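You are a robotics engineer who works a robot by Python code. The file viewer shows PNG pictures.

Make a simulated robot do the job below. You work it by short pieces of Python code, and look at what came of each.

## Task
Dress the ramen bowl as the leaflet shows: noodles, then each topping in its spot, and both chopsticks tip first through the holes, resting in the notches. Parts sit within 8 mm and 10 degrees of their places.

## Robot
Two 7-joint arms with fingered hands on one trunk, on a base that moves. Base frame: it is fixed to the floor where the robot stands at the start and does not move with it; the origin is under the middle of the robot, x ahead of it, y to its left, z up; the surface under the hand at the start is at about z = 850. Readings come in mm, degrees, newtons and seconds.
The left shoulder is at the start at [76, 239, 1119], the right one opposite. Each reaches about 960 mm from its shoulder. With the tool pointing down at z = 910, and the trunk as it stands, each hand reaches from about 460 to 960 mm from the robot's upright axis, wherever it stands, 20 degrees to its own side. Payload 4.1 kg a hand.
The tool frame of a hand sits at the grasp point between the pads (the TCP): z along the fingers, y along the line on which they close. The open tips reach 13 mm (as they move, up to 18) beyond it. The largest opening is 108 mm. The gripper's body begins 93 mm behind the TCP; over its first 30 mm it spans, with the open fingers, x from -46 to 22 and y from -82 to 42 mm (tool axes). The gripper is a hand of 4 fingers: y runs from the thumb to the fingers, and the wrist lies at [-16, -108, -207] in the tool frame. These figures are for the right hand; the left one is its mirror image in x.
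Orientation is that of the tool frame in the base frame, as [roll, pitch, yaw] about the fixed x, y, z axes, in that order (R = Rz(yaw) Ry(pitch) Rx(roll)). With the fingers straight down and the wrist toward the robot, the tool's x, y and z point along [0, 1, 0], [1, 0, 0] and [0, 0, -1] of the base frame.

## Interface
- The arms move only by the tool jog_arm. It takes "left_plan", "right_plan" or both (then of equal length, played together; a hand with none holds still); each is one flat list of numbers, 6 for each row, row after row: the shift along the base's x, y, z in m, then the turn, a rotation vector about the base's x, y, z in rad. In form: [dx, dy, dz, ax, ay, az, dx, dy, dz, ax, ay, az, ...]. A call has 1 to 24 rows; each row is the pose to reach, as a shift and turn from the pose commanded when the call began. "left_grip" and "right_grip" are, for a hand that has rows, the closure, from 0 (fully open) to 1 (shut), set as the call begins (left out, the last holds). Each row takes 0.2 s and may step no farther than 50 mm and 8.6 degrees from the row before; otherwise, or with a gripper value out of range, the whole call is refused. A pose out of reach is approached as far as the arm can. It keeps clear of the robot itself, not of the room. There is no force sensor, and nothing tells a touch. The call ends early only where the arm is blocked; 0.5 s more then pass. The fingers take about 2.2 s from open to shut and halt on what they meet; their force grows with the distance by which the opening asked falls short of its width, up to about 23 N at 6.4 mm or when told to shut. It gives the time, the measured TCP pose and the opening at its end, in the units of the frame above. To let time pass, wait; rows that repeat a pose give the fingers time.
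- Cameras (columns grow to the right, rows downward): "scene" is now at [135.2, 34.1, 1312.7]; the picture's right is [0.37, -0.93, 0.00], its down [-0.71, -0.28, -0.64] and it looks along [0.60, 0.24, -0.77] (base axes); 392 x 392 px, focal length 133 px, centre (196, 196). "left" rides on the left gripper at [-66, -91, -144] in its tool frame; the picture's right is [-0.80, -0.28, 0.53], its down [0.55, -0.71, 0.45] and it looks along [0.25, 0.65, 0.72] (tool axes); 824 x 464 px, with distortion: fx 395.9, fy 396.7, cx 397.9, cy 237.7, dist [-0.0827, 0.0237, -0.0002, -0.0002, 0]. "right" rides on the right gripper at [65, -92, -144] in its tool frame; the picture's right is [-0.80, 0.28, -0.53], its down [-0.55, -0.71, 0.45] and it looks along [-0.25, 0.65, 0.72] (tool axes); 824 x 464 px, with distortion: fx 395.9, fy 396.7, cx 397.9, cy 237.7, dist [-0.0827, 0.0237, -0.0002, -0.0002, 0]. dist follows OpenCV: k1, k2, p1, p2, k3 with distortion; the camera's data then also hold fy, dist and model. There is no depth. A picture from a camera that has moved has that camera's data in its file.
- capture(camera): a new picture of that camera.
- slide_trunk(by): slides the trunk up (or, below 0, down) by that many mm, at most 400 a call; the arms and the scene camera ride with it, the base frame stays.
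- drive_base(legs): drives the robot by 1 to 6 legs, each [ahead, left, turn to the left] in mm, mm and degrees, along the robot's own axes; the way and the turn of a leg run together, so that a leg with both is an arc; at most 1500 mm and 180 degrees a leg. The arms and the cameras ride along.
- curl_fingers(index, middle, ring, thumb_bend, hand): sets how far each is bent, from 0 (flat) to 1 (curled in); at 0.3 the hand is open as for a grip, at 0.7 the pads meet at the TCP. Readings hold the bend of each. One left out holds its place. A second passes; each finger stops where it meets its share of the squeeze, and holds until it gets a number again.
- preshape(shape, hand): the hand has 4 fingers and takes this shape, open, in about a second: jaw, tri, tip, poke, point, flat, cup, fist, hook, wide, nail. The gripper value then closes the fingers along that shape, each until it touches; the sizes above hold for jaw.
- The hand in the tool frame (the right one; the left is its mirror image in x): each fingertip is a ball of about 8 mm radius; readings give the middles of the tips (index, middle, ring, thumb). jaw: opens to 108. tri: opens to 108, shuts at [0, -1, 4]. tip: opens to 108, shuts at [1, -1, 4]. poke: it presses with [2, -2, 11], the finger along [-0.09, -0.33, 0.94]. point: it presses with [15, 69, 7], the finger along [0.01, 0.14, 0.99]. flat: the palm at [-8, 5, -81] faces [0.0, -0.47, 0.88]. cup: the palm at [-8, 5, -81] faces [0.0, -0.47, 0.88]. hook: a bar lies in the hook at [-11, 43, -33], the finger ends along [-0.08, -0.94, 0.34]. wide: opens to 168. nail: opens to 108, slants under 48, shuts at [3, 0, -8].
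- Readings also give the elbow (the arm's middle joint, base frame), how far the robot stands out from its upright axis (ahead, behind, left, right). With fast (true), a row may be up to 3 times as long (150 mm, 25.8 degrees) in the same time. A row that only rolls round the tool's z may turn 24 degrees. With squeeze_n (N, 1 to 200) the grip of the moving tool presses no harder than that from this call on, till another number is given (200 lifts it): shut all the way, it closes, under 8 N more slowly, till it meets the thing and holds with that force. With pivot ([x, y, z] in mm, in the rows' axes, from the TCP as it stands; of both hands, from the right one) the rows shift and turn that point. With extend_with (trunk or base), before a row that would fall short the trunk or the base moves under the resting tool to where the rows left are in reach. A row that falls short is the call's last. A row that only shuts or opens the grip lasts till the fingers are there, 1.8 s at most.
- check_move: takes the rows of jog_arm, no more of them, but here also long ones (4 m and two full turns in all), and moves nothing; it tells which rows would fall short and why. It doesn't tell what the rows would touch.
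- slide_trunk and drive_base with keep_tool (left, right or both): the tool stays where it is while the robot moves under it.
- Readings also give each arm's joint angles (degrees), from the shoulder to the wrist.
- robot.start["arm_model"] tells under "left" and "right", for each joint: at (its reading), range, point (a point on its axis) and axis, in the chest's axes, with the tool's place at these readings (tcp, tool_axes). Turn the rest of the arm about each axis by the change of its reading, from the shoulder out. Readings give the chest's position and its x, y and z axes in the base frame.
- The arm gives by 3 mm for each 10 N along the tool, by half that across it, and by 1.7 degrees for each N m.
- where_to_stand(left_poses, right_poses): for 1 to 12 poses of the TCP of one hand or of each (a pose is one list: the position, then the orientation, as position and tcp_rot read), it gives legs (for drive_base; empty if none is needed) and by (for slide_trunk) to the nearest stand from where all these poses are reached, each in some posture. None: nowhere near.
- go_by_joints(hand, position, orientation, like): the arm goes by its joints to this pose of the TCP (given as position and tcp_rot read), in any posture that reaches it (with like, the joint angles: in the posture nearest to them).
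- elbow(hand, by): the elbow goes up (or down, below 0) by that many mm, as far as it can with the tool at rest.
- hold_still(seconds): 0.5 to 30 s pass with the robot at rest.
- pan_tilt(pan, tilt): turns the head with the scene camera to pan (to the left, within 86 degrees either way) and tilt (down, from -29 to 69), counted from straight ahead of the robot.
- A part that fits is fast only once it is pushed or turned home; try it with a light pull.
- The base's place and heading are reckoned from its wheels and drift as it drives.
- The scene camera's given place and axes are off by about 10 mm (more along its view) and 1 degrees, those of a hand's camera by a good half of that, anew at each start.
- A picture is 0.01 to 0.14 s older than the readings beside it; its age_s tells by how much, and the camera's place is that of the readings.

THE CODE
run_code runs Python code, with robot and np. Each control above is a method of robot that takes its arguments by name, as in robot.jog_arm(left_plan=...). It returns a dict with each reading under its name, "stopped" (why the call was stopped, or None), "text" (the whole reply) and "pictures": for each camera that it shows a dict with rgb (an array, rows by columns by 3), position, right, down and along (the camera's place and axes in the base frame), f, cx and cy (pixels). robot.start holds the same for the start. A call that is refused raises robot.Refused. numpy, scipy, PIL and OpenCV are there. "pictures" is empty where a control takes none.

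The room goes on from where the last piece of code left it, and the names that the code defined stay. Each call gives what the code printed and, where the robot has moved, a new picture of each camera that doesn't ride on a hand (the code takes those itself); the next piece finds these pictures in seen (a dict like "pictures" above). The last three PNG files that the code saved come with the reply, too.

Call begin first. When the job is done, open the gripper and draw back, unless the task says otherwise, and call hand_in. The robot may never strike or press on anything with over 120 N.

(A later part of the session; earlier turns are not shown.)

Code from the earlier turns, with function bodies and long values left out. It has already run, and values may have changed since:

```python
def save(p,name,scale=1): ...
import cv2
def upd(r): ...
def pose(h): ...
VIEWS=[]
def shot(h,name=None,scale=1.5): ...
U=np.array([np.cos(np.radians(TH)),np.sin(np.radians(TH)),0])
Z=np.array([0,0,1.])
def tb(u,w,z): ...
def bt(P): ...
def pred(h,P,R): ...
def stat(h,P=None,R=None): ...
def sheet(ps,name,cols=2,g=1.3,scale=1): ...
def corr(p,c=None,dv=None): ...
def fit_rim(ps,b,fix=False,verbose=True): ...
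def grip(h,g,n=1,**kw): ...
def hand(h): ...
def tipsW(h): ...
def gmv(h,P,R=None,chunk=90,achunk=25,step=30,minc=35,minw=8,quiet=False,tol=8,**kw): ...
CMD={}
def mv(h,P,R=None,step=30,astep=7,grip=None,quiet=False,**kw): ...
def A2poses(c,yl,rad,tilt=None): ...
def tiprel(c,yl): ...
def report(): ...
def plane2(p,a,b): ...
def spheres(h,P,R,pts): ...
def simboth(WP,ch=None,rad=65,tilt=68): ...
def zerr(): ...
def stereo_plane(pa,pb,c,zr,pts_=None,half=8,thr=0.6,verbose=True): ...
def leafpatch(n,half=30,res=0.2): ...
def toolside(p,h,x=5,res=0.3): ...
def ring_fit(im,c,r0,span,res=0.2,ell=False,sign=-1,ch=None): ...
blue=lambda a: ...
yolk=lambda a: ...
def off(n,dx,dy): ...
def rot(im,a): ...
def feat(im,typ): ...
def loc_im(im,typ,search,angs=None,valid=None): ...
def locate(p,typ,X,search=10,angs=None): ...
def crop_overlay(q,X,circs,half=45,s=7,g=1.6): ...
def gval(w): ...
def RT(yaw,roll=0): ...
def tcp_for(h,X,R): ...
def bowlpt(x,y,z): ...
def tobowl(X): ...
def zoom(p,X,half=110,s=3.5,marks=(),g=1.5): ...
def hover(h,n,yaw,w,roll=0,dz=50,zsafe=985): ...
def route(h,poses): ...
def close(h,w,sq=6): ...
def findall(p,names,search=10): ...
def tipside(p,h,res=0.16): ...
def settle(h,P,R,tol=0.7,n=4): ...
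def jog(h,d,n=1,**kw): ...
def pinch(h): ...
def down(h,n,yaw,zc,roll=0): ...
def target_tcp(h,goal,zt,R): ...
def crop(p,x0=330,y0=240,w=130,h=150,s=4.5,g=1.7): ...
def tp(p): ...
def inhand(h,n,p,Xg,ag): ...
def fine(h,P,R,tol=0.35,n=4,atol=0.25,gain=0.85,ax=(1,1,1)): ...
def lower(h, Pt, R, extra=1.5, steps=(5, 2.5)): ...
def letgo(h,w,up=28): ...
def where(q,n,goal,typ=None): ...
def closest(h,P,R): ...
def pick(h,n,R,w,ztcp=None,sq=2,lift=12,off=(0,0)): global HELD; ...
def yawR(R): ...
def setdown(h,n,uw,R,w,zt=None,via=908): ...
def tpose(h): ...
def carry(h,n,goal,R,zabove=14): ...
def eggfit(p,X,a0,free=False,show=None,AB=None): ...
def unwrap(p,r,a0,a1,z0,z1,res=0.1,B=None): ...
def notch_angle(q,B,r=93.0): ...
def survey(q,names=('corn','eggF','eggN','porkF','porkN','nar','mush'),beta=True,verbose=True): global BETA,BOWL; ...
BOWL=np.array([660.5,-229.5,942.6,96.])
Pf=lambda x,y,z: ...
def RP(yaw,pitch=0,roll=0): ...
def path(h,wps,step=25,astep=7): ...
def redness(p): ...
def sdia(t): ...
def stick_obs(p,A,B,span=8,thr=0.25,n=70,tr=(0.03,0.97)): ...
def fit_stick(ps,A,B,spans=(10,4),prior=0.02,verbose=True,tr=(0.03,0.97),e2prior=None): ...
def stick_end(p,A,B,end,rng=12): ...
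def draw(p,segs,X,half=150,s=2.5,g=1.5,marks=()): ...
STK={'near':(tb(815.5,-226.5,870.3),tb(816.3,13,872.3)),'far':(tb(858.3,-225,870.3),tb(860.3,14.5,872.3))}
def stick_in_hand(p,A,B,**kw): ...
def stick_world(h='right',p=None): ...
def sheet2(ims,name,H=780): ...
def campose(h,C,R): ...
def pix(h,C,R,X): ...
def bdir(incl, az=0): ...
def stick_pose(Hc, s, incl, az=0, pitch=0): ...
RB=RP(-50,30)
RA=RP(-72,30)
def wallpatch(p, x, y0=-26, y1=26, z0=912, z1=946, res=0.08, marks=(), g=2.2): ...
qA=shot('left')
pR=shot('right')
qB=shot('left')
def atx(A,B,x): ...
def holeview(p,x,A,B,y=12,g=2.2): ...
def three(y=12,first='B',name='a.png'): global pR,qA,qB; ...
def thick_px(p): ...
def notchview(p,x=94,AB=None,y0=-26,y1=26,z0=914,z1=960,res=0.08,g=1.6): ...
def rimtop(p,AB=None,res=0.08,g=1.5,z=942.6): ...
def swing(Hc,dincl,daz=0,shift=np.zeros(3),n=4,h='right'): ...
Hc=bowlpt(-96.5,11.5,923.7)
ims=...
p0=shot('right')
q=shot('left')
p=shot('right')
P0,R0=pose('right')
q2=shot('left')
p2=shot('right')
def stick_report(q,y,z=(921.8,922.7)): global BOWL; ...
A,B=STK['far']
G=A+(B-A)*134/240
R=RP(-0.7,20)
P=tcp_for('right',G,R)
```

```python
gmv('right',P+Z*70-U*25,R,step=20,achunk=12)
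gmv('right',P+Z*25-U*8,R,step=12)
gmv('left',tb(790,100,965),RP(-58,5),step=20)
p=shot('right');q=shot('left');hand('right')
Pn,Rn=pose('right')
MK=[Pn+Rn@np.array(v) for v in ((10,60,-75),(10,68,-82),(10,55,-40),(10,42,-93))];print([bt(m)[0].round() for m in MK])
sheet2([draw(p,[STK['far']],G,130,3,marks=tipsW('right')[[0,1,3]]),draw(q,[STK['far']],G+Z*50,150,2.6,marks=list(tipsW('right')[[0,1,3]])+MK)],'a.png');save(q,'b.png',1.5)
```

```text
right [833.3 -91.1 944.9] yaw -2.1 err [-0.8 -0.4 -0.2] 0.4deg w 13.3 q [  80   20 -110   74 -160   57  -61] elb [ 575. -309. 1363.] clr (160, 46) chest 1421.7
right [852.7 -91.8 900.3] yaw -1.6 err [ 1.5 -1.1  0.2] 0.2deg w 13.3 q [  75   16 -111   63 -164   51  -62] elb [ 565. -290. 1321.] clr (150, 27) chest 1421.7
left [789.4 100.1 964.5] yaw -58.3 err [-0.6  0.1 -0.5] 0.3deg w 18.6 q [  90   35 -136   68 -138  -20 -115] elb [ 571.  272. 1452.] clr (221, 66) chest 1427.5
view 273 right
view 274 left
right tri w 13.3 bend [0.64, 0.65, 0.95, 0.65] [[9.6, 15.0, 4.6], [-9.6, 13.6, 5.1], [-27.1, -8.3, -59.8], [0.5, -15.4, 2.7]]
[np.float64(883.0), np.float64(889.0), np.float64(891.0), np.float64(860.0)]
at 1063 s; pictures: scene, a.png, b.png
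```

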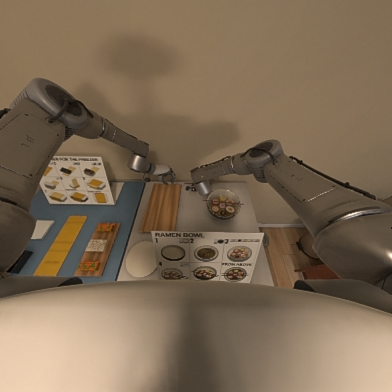

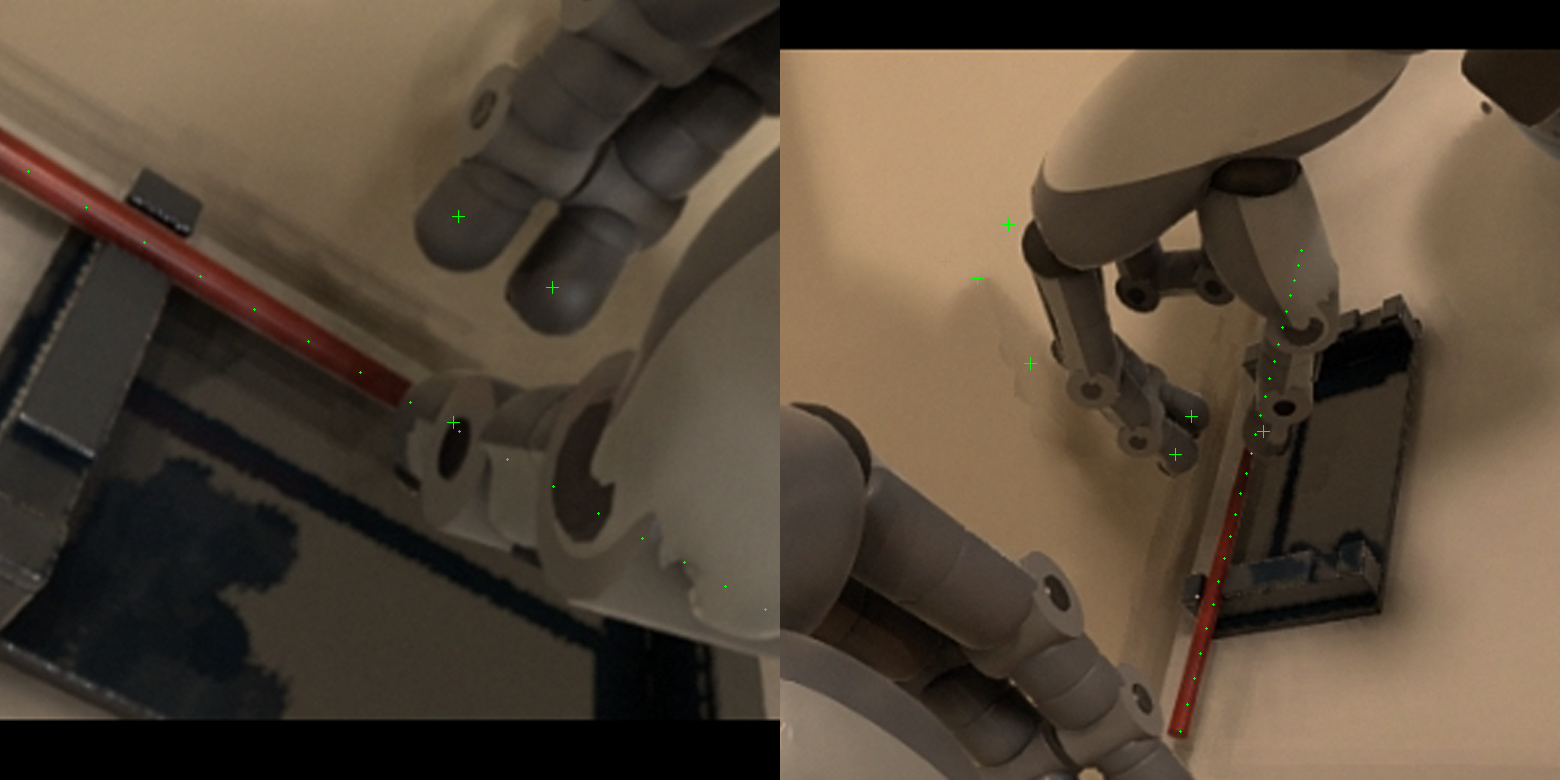

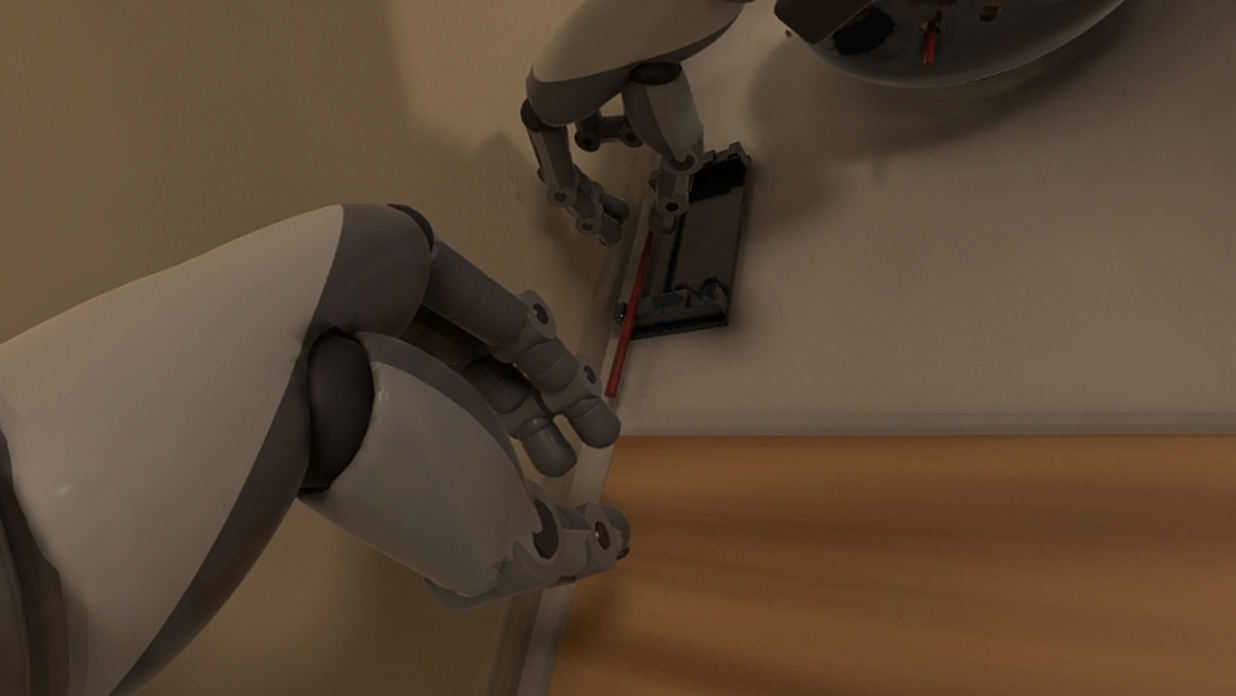

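```python
A,B=STK['far'];A2,B2=fit_stick([p],A,B,e2prior=30,spans=(6,3));fit_stick([q],A,B,e2prior=30,spans=(6,3));print(stick_end(p,A2,B2,1))
R=RP(-0.9,20);P=tcp_for('right',G-Z*1.2+U*0.3,R)
mv('right',P+Z*14,R,step=6,quiet=True);fine('right',P+Z*14,R,tol=0.8,n=2,atol=0.4,gain=0.8)
lower('right',P,R,extra=0,steps=(5,))
upd(robot.hold_still(seconds=0.5))
p=shot('right');q=shot('left');stat('right')
a,b=stick_in_hand(p,A,B,e2prior=30,spans=(6,3));print(a,b,a+(b-a)*(-a[0]/(b[0]-a[0])))
print([bt(t-G) for t in tipsW('right')[[0,1,3]]])
sheet2([draw(p,[STK['far']],G,130,3,marks=tipsW('right')[[0,1,3]]),draw(q,[STK['far']],G,78,5,marks=tipsW('right')[[0,1,3]])],'a.png')
```

```text
stick tip [ 859.2 -225.   870.3] end [860.6  14.5 872.3] [21] mad 0.06
stick tip [ 859.8 -225.   870.3] end [861.2  14.5 872.3] [35] mad 0.12
(np.float64(1.4), np.float64(0.14))
fine 0 [ 0.3  0.1 -0. ] 0.37deg
  cmd 878.9 meas 879.1 [0.5 0.4]
  cmd 873.9 meas 874.3 [-0.1 -0.3]
view 275 right
view 276 left
right [858.7 -91.8 874.3] yaw -1.6  w 13.3 q [  73   11 -114   54 -164   46  -59] elb [ 556. -266. 1303.] clr (140, 19) chest 1427.4
[-134.7   -0.1    4.2] [104.8  -0.1   2.2] [ 0.  -0.1  3.1]
[array([15. ,  9. ,  3.7]), array([ 13.7, -10.2,   2.8]), array([-14.2,   0.1,  -4.9])]
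at 1067 s; pictures: scene, a.png
```

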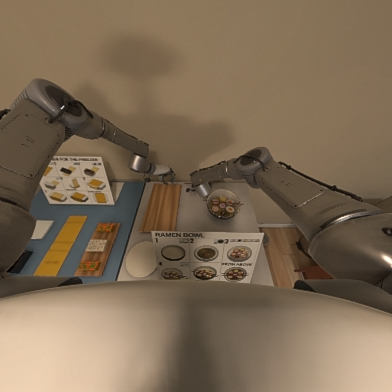

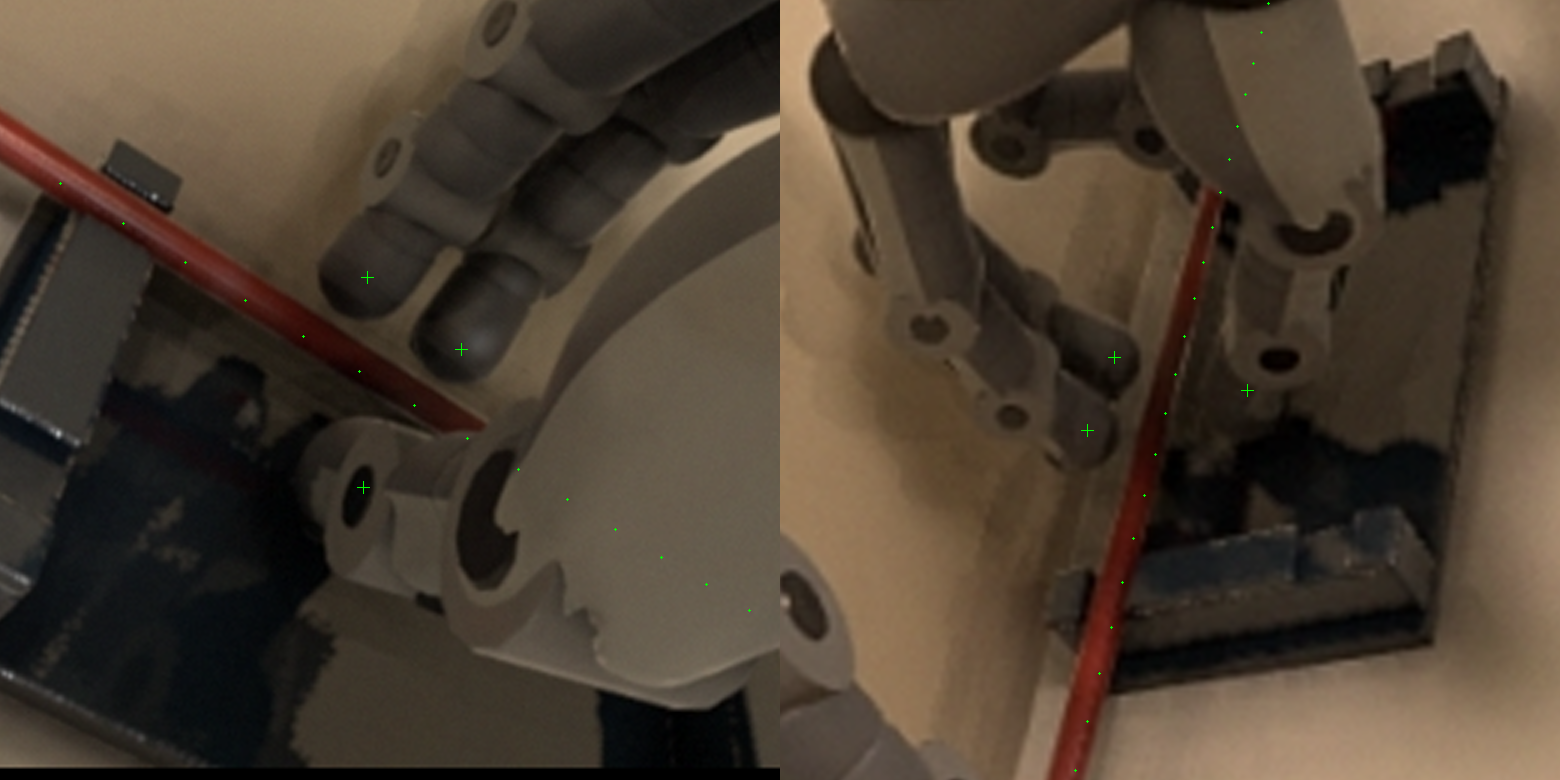

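```python
jog('right',-Z*0.7,1);CMD.clear()
grip('right',1.0,n=2,squeeze_n=4);upd(robot.hold_still(seconds=1.0));hand('right')
p0=shot('right');a,b=stick_in_hand(p0,A,B,e2prior=30,spans=(6,3));print(a,b,a+(b-a)*(-a[0]/(b[0]-a[0])));SH=(a,b)
jog('right',Z*15,5);CMD.clear();upd(robot.hold_still(seconds=1.5));hand('right')
p=shot('right');q=shot('left');print(thick_px(p0),thick_px(p))
A1,B1=stick_world(p=p)
sheet2([draw(p,[(A1,B1)],G+Z*15,230,1.7),draw(q,[(A1,B1)],G+Z*15,170,2.3)],'a.png')
sheet2([crop(VIEWS[237],300,240,160,160,5),crop(p0,300,240,160,160,5),crop(p,300,240,160,160,5)],'b.png',H=640)
```

```text
right tri w 1.8 bend [0.69, 0.7, 1.0, 0.68] [[10.6, 8.2, 5.5], [-8.7, 7.5, 3.5], [-27.0, -6.4, -66.3], [0.9, -10.0, 3.0]]
view 277 right
[-135.    -1.5    3.2] [104.5  -1.1   1.4] [ 0.  -1.3  2.2]
right tri w 2.1 bend [0.69, 0.7, 1.0, 0.68] [[8.5, 8.4, 4.6], [-10.3, 8.0, 3.5], [-27.0, -6.4, -66.3], [0.9, -10.0, 3.0]]
view 278 right
view 279 left
(array([-135. ,   -1.4,    3.3]), array([104.5,  -1.2,   1.3]), np.float64(2.5)) (array([-135. ,   -1.8,    3.1]), array([104.5,  -0.7,   1.5]), np.float64(2.0))
at 1073 s; pictures: scene, a.png, b.png
```

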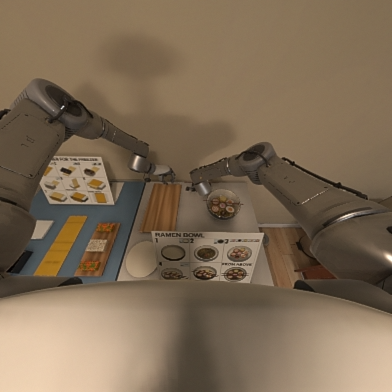

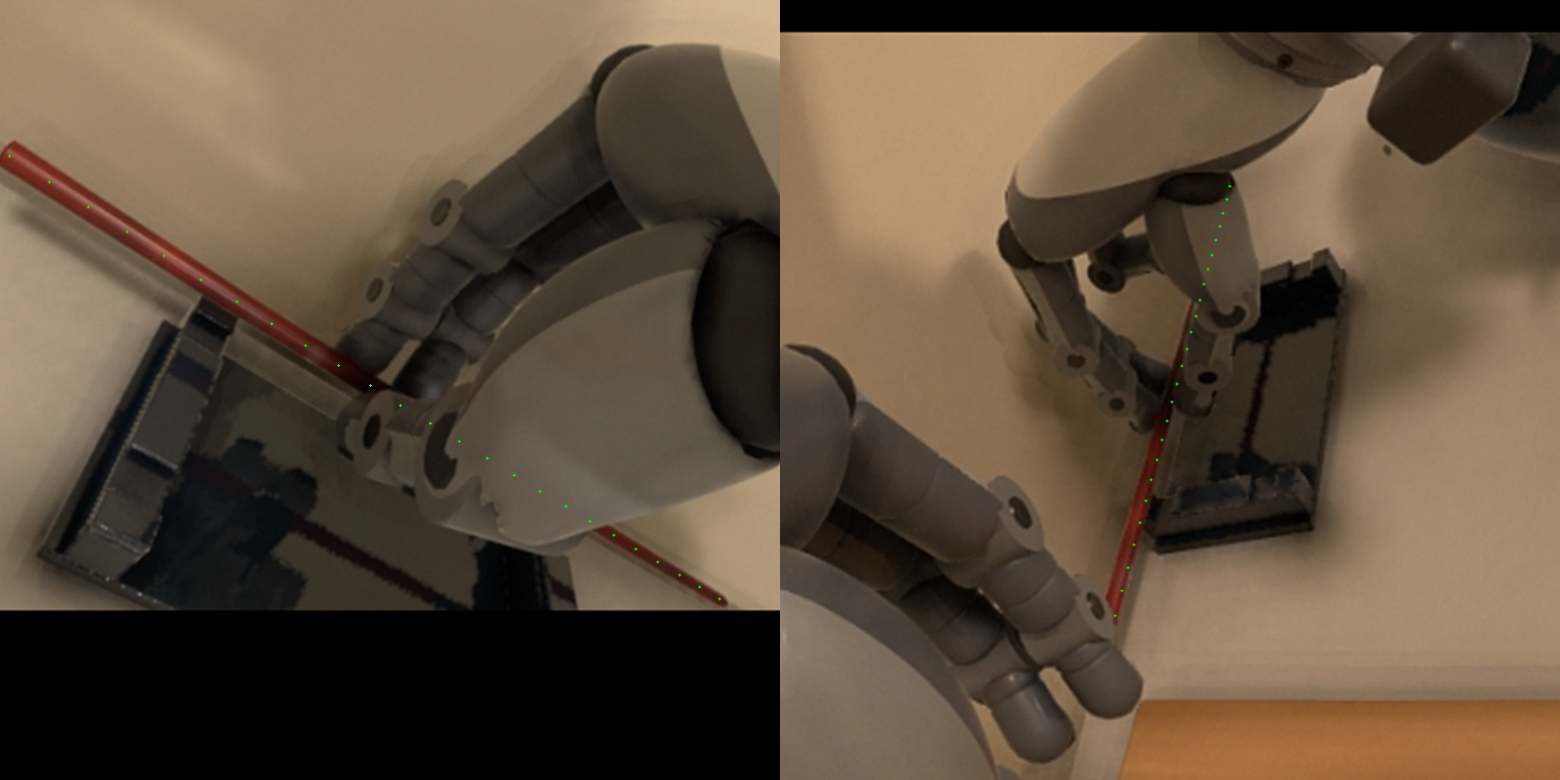

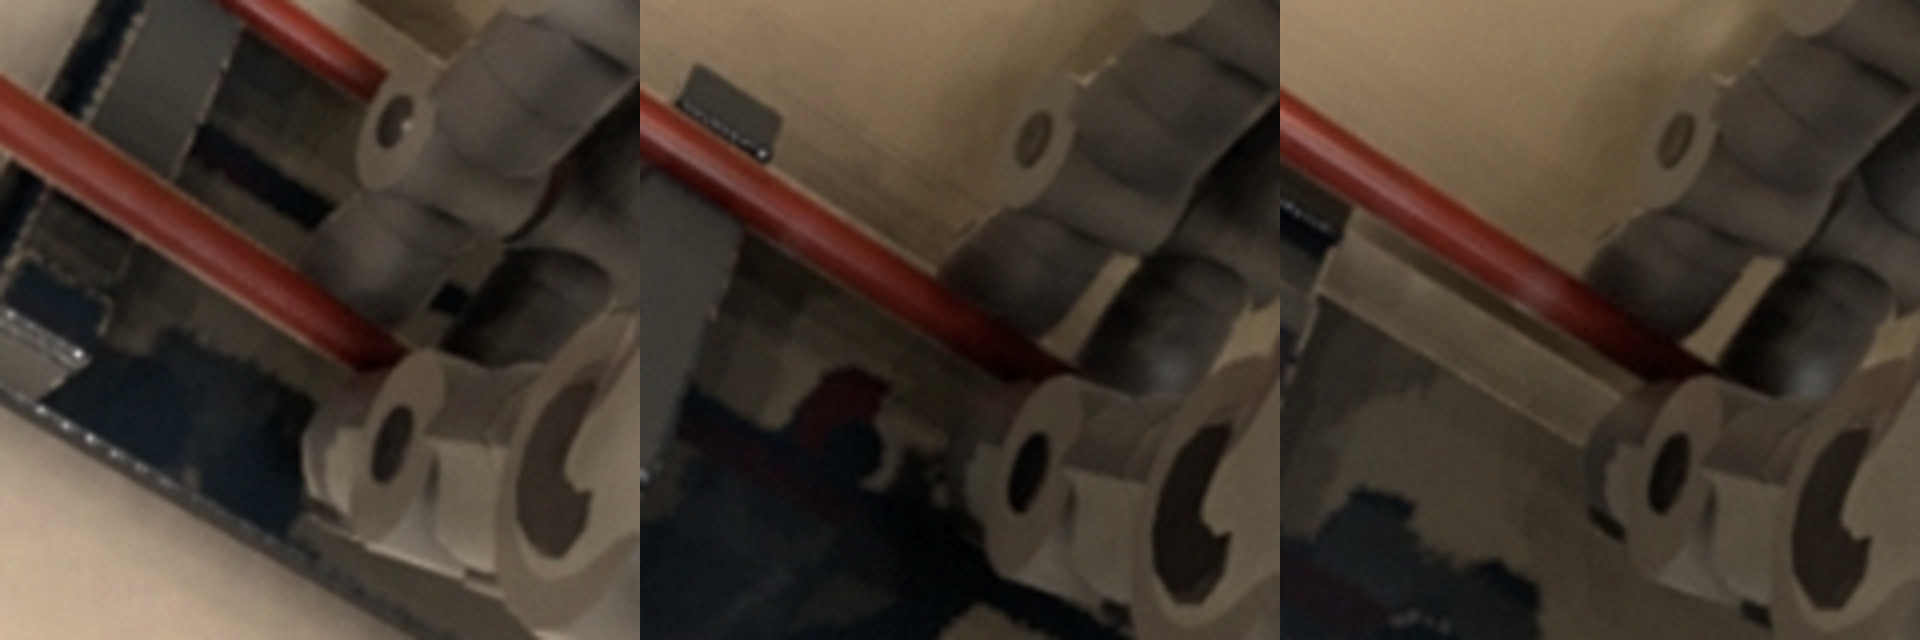

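```python
BETA=-6.65;ex=bowlpt(1,0,0)-bowlpt(0,0,0);ey=bowlpt(0,1,0)-bowlpt(0,0,0);d9=bdir(9.2)
gmv('left',tb(700,150,1000),RT(-50))
P0,R0=pose('right')
gmv('right',np.r_[P0[:2]-U[:2]*25,945],R0,step=15)
gmv('right',tb(770,-130,1015),RP(-10,8),step=20,achunk=12)
for (u,w,y) in ((710,-190,-45),(690,-230,-80),(680,-250,-115),(665,-260,-150),(645,-275,-187)):
    gmv('right',tb(u,w,1020),RP(y,0 if y>-140 else -6),step=20,achunk=18,quiet=y>-180)
p=shot('right');print(thick_px(p));hand('right')
A1,B1=stick_world(p=p);A2,B2=fit_stick([p],A1,B1,e2prior=30,spans=(6,3));print(stick_end(p,A2,B2,0),stick_end(p,A2,B2,1))
P1,R1=tp(p);SH=(R1.T@(A2-P1),R1.T@(B2-P1));print(SH)
Hc=bowlpt(-96.5,-12,924.0);PIT=-12
P,R=stick_pose(Hc,-20,9.2,pitch=PIT);print(bt(P),pred('right',P,R))
gmv('right',P+Z*45,R,step=20,achunk=10)
gmv('right',P+Z*14,R,step=10)
PA=campose('left',bowlpt(-245,-12,1022),RA);PB=campose('left',bowlpt(-225,-125,1022),RB);print(bt(PA),bt(PB),pred('left',PA,RA),pred('left',PB,RB))
gmv('left',tb(720,20,1000),RB,achunk=15)
gmv('left',PB,RB,step=20);upd(robot.hold_still(seconds=0.5))
q=shot('left');p=shot('right');sheet([q,p],'a.png')
```

```text
left [700.3 150.6 999.7] yaw -49.9 err [ 0.3  0.6 -0.3] 0.3deg w 18.6 q [  94   51 -133   93 -132   -3 -124] elb [ 534.  352. 1503.] clr (149, 148) chest 1427.4
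right [835.3 -90.9 946.8] yaw -1.6 err [-0.3 -0.3  1.8] 0.1deg w 1.2 q [  82   18 -114   74 -160   56  -58] elb [ 575. -293. 1373.] clr (161, 45) chest 1427.3
right [ 769.5 -131.  1014.8] yaw -10.5 err [-0.5 -1.  -0.2] 0.3deg w 1.1 q [  90   29 -112   90 -139   62  -62] elb [ 582. -342. 1453.] clr (150, 95) chest 1427.3
right [ 645.3 -273.6 1020.7] yaw 173.1 err [0.3 1.4 0.7] 0.3deg w 1.7 q [ 67  48 -87  76 -72  86  43] elb [ 518. -496. 1362.] clr (136, 126) chest 1427.5
view 280 right
(array([-135. ,   -1.2,    3.2]), array([104.5,  -0.7,   1.3]), np.float64(2.9))
right tri w 1.7 bend [0.7, 0.69, 1.0, 0.69] [[11.1, 8.0, 3.7], [-8.9, 7.5, 4.9], [-27.0, -6.4, -66.3], [1.2, -10.3, 2.4]]
stick tip [ 662.3 -141.4 1016. ] end [ 633.4 -379.2 1018.2] [17] mad 0.15
None (np.float64(2.9), np.float64(0.29))
(array([-135. ,   -1.2,    3.2]), array([104.5,  -0.7,   1.3]))
[ 640.8 -283.8  950.7] (array([ 65.5,  42.3, -92.7,  72.6, -81. ,  81. ,  48.9]), np.float64(0.09599072731717541), (153, 149))
right [ 639.7 -282.3  996. ] yaw 175.0 err [-1.1  1.5  0.3] 0.1deg w 2.6 q [ 68  46 -91  78 -80  84  52] elb [ 524. -483. 1362.] clr (133, 150) chest 1427.5
right [ 638.9 -284.8  965.3] yaw 175.0 err [-1.8 -1.   0.6] 0.1deg w 2.1 q [ 66  44 -92  74 -81  82  50] elb [ 525. -475. 1344.] clr (146, 149) chest 1427.5
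[ 786.2 -108.6  942.7] [710.1 -65.5 942.7] (array([  71.5,   23.2, -107.5,   50.6, -147.6,  -31.2, -127.3]), np.float64(0.07441071481673935), (183, 85)) (array([  42.1,   38.8,  -67.4,   89. , -164. ,   10.4, -138.1]), np.float64(0.0949445271715063), (95, 168))
left [720.1  19.2 999.5] yaw -52.5 err [ 0.1 -0.8 -0.5] 0.3deg w 18.6 q [  48   53  -72   95 -150    4 -143] elb [ 444.  426. 1288.] clr (110, 160) chest 1427.0
left [709.9 -65.5 941.9] yaw -52.7 err [-0.2  0.  -0.8] 0.2deg w 18.6 q [  40   38  -66   88 -157    9 -147] elb [ 440.  366. 1207.] clr (91, 170) chest 1427.4
view 281 left
view 282 right
at 1099 s; pictures: scene, a.png
```

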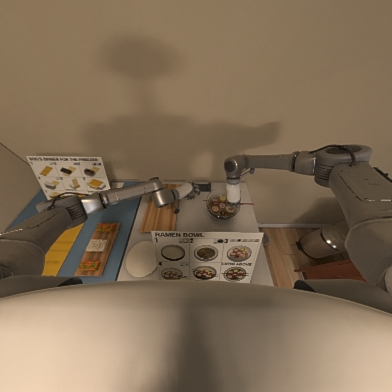

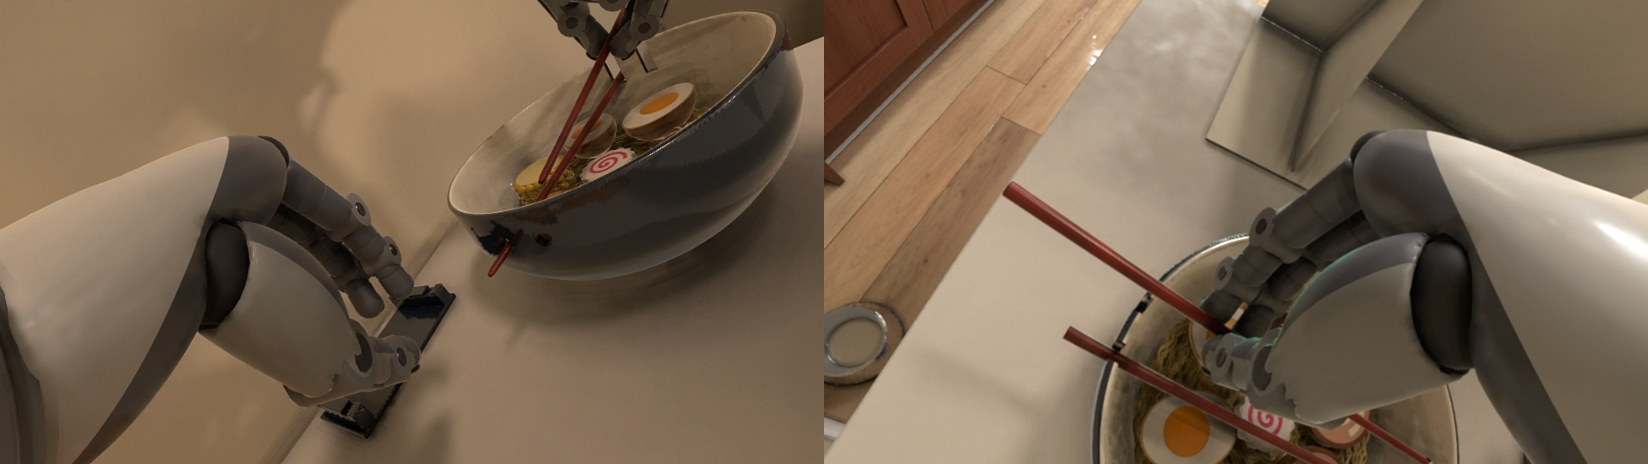

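```python
A3,B3=three(y=-12)
print([stick_end(x,A3,B3,0) for x in (qA,qB,pR)],stick_end(pR,A3,B3,1),tobowl(A3))
A2,B2=fit_stick([qA,qB],A3,B3,spans=(4,3));print([stick_end(x,A2,B2,0) for x in (qA,qB,pR)],tobowl(A2))
sheet2([draw(x,[(A3,B3)],bowlpt(-30,-12,945),150,2.2) for x in (qA,qB)],'b.png')
```

```text
view 283 right
view 284 left
view 285 left
stick tip [ 659.8 -154.2  942. ] end [ 625.4 -388.7  977.8] [58, 36] mad 0.05
[-96.5  -8.8 938.7] [ 96.5 -14.5 967.8]
stick tip [ 659.8 -154.1  942.7] end [ 626.1 -389.3  974.2] [60, 36, 26] mad 0.23
[-96.5  -8.9 939.8] [ 96.5 -13.9 965.4]
[(np.float64(3.1), np.float64(0.28)), (np.float64(1.8), np.float64(0.22)), None] (np.float64(3.2), np.float64(0.23)) [-74.8  -9.4]
stick tip [ 659.8 -154.2  941.9] end [ 625.4 -388.7  977.8] [58, 36] mad 0.04
[(np.float64(2.0), np.float64(0.27)), (np.float64(1.6), np.float64(0.21)), None] [-74.7  -9.4]
at 1101 s; pictures: scene, a.png, b.png
```

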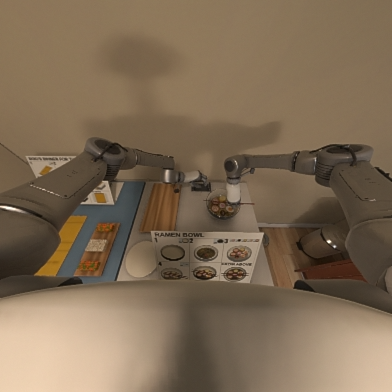

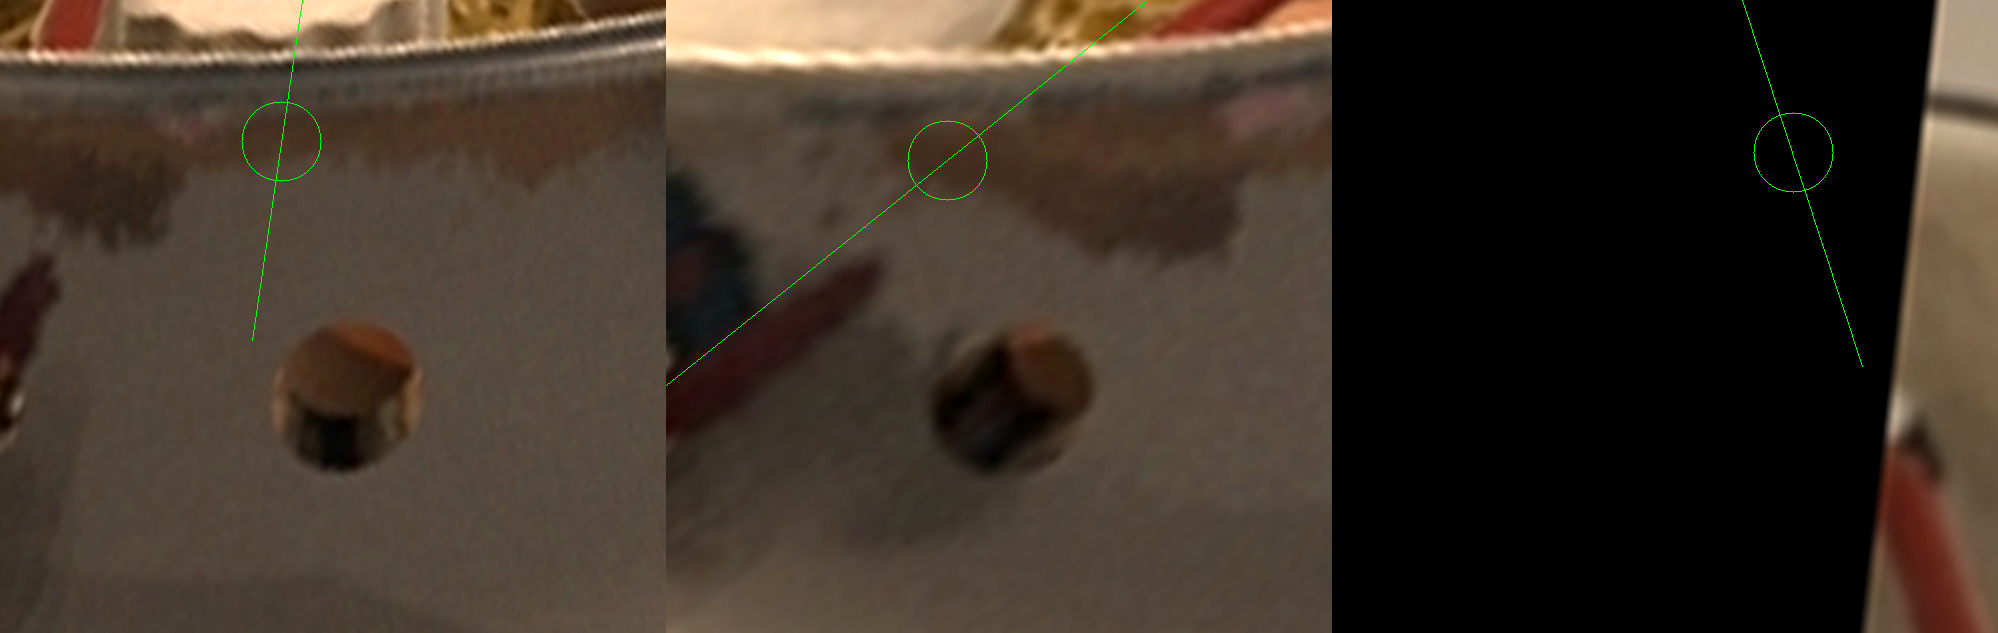

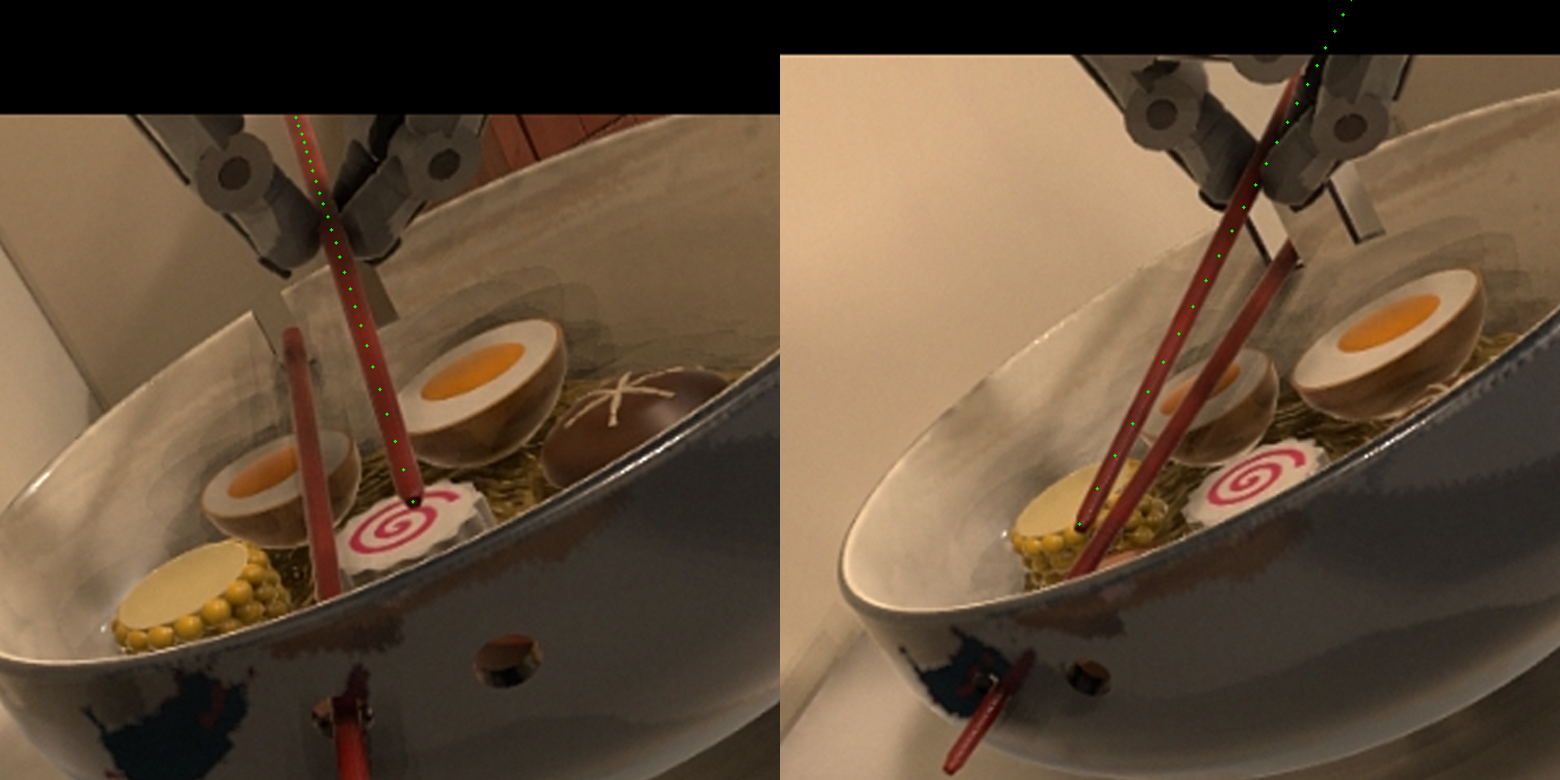

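```python
Am,Bm=(A2+A3)/2,(B2+B3)/2;ax=(Bm-Am)/np.linalg.norm(Bm-Am);Am=Am-ax*1.3;Bm=Am+ax*240
P1,R1=tp(pR);SH=(R1.T@(Am-P1),R1.T@(Bm-P1));print(SH)
swing(bowlpt(-96.5,-8.8,939.2),0.5,1.85,-ey*4.1-Z*14.8-d9*7,n=5)
A3,B3=three(y=-12,first='A')
print(tobowl(A3),thick_px(pR))
sheet2([draw(x,[(A3,B3)],bowlpt(-30,-12,935),150,2.2) for x in (qA,qB)]+[zoom(pR,bowlpt(-94,-12,924),40,8)],'b.png',H=640)
```

```text
(array([-136.3,   -3.9,    0.8]), array([103.6,   3.1,   2.2]))
view 286 right
view 287 left
view 288 left
stick tip [ 657.1 -143.4  926.3] end [ 630.7 -379.   963.3] [59, 33] mad 0.07
[-96.5 -13.4 924.5] [ 96.5 -12.5 954.6]
stick tip [ 657.2 -143.3  926.6] end [ 630.9 -379.3  961.6] [59, 33, 22] mad 0.16
[-96.5 -13.3 925. ] [ 96.5 -12.4 953.4]
[-85.2 -13.3] (array([-136.3,   -5.3,    1.1]), array([103.6,   2.8,   2.3]), np.float64(3.7))
at 1107 s; pictures: scene, a.png, b.png
```

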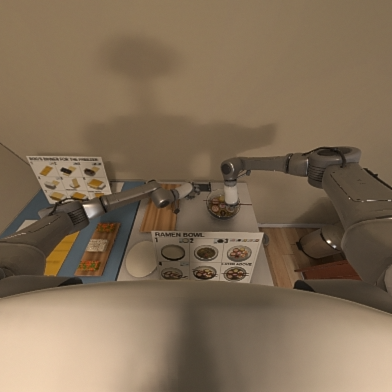

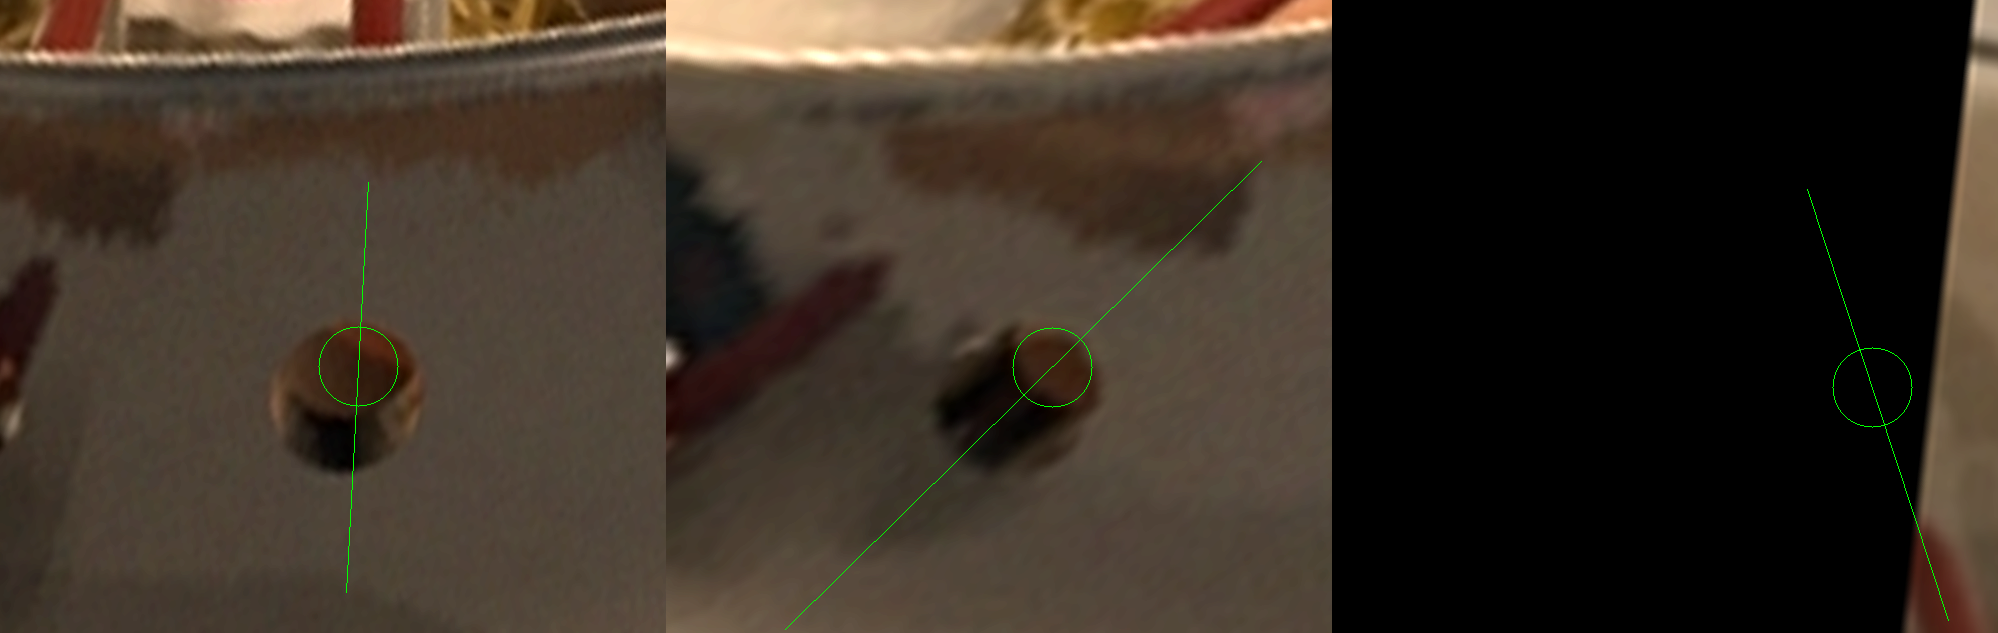

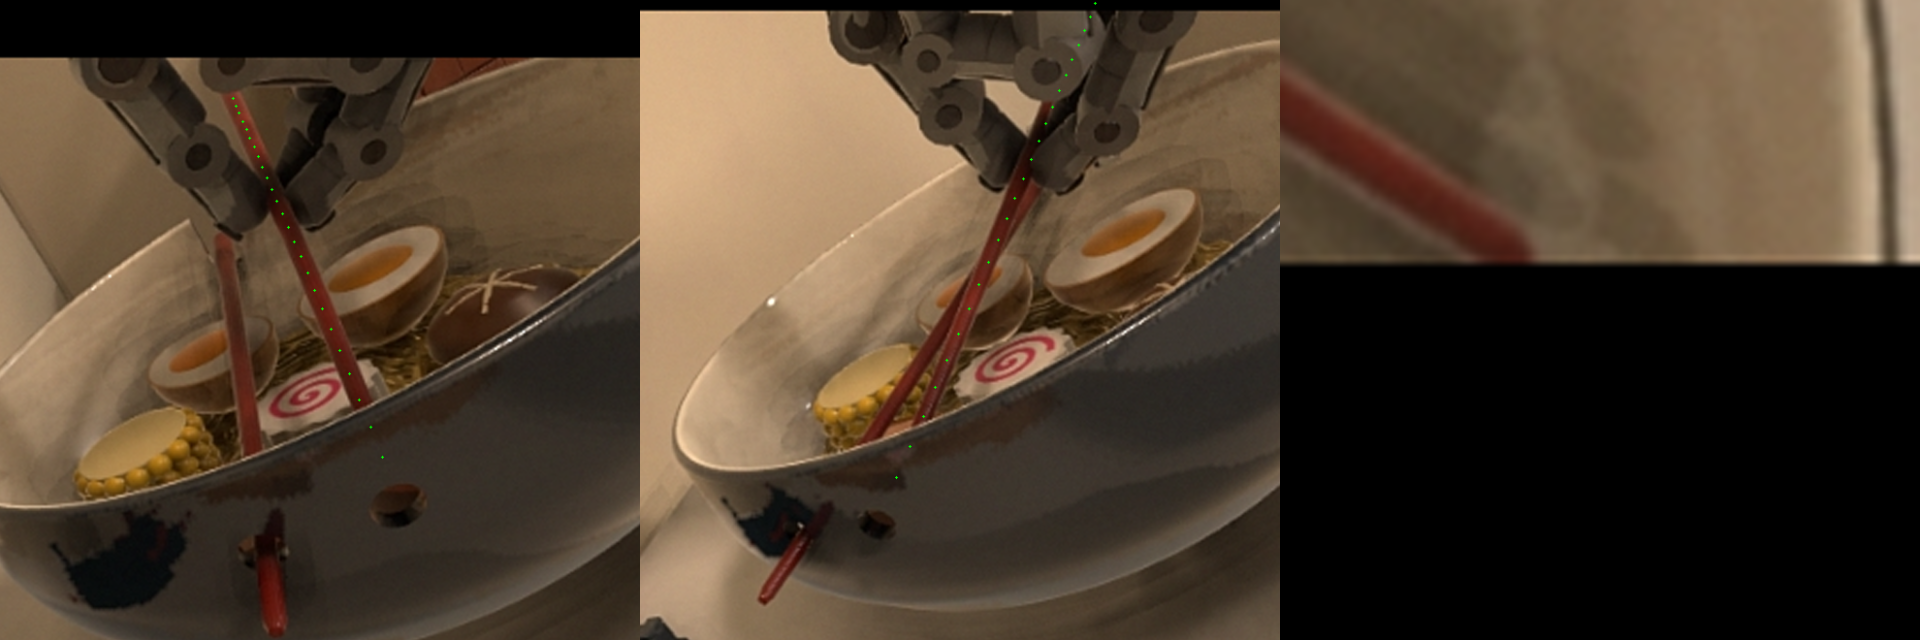

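```python
gmv('left',PA,RA,step=20,achunk=12,chunk=50,quiet=True)
d9=bdir(8.7);ims=[]
for k,dd in enumerate((-d9*6-Z*1.2+ey*0.6,-d9*4,-d9*4)):
    jog('right',dd,2);upd(robot.hold_still(seconds=0.5));q=shot('left');p=shot('right');print(tobowl(stick_world(p=p)[0]),thick_px(p))
    ims.append(wallpatch(q,-99,-32,8,910,948,0.06))
sheet(ims,'a.png',cols=3,g=1)
```

```text
view 289 left
view 290 right
[-90. -14.] (array([-136.3,   -6. ,    1.3]), array([103.5,   3.5,   2.1]), np.float64(3.9))
view 291 left
view 292 right
[-95.5 -12.6] (array([-136.3,   -5.9,    1.3]), array([103.6,   3.6,   2.1]), np.float64(3.9))
view 293 left
view 294 right
[-99.7 -12.9] (array([-136.3,   -4.5,    0.9]), array([103.2,  15.9,  -0.6]), np.float64(6.1))
at 1114 s; pictures: scene, a.png
```

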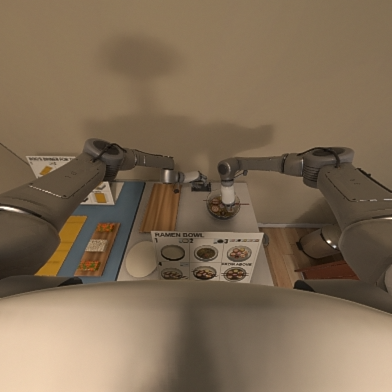

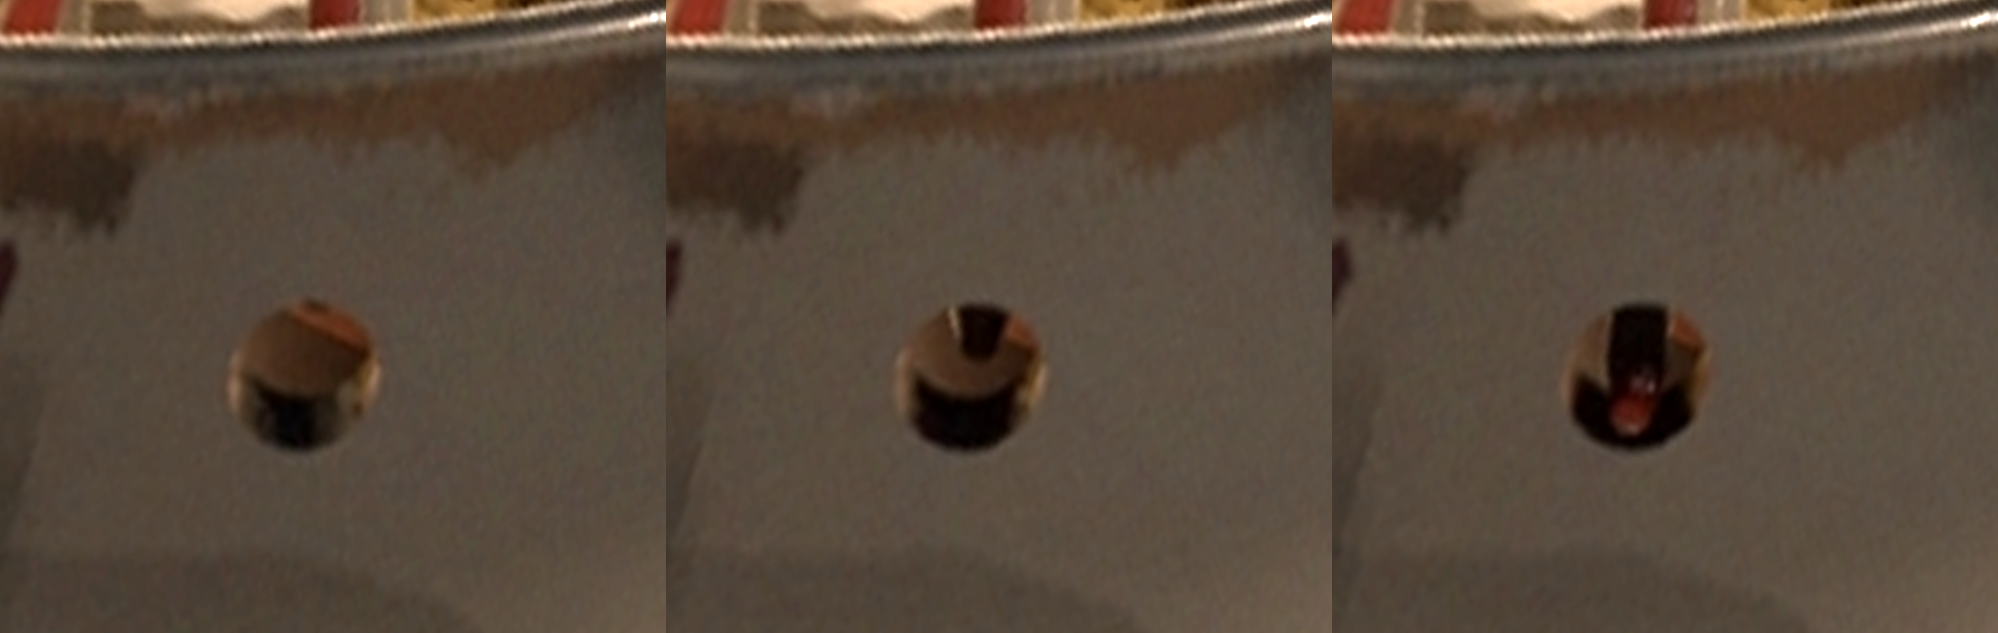

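```python
sheet([crop(VIEWS[292],150,150,520,314,1.8),crop(VIEWS[294],150,150,520,314,1.8)],'a.png',g=0.8)
for i in (292,294):
    A1,B1=stick_world(p=VIEWS[i]);print(len(stick_obs(VIEWS[i],A1,B1,6)),stick_obs(VIEWS[i],A1,B1,6)[:,2].round(2))
```

```text
27 [0.1 0.2 0.2 0.2 0.2 0.6 0.6 0.6 0.6 0.6 0.7 0.7 0.7 0.7 0.7 0.7 0.7 0.8 0.8 0.8 0.8 0.8 0.8 0.8 0.8 1.  1. ]
8 [0.  0.1 0.2 0.2 0.2 0.2 0.2 0.2]
at 1114 s; pictures: a.png
```

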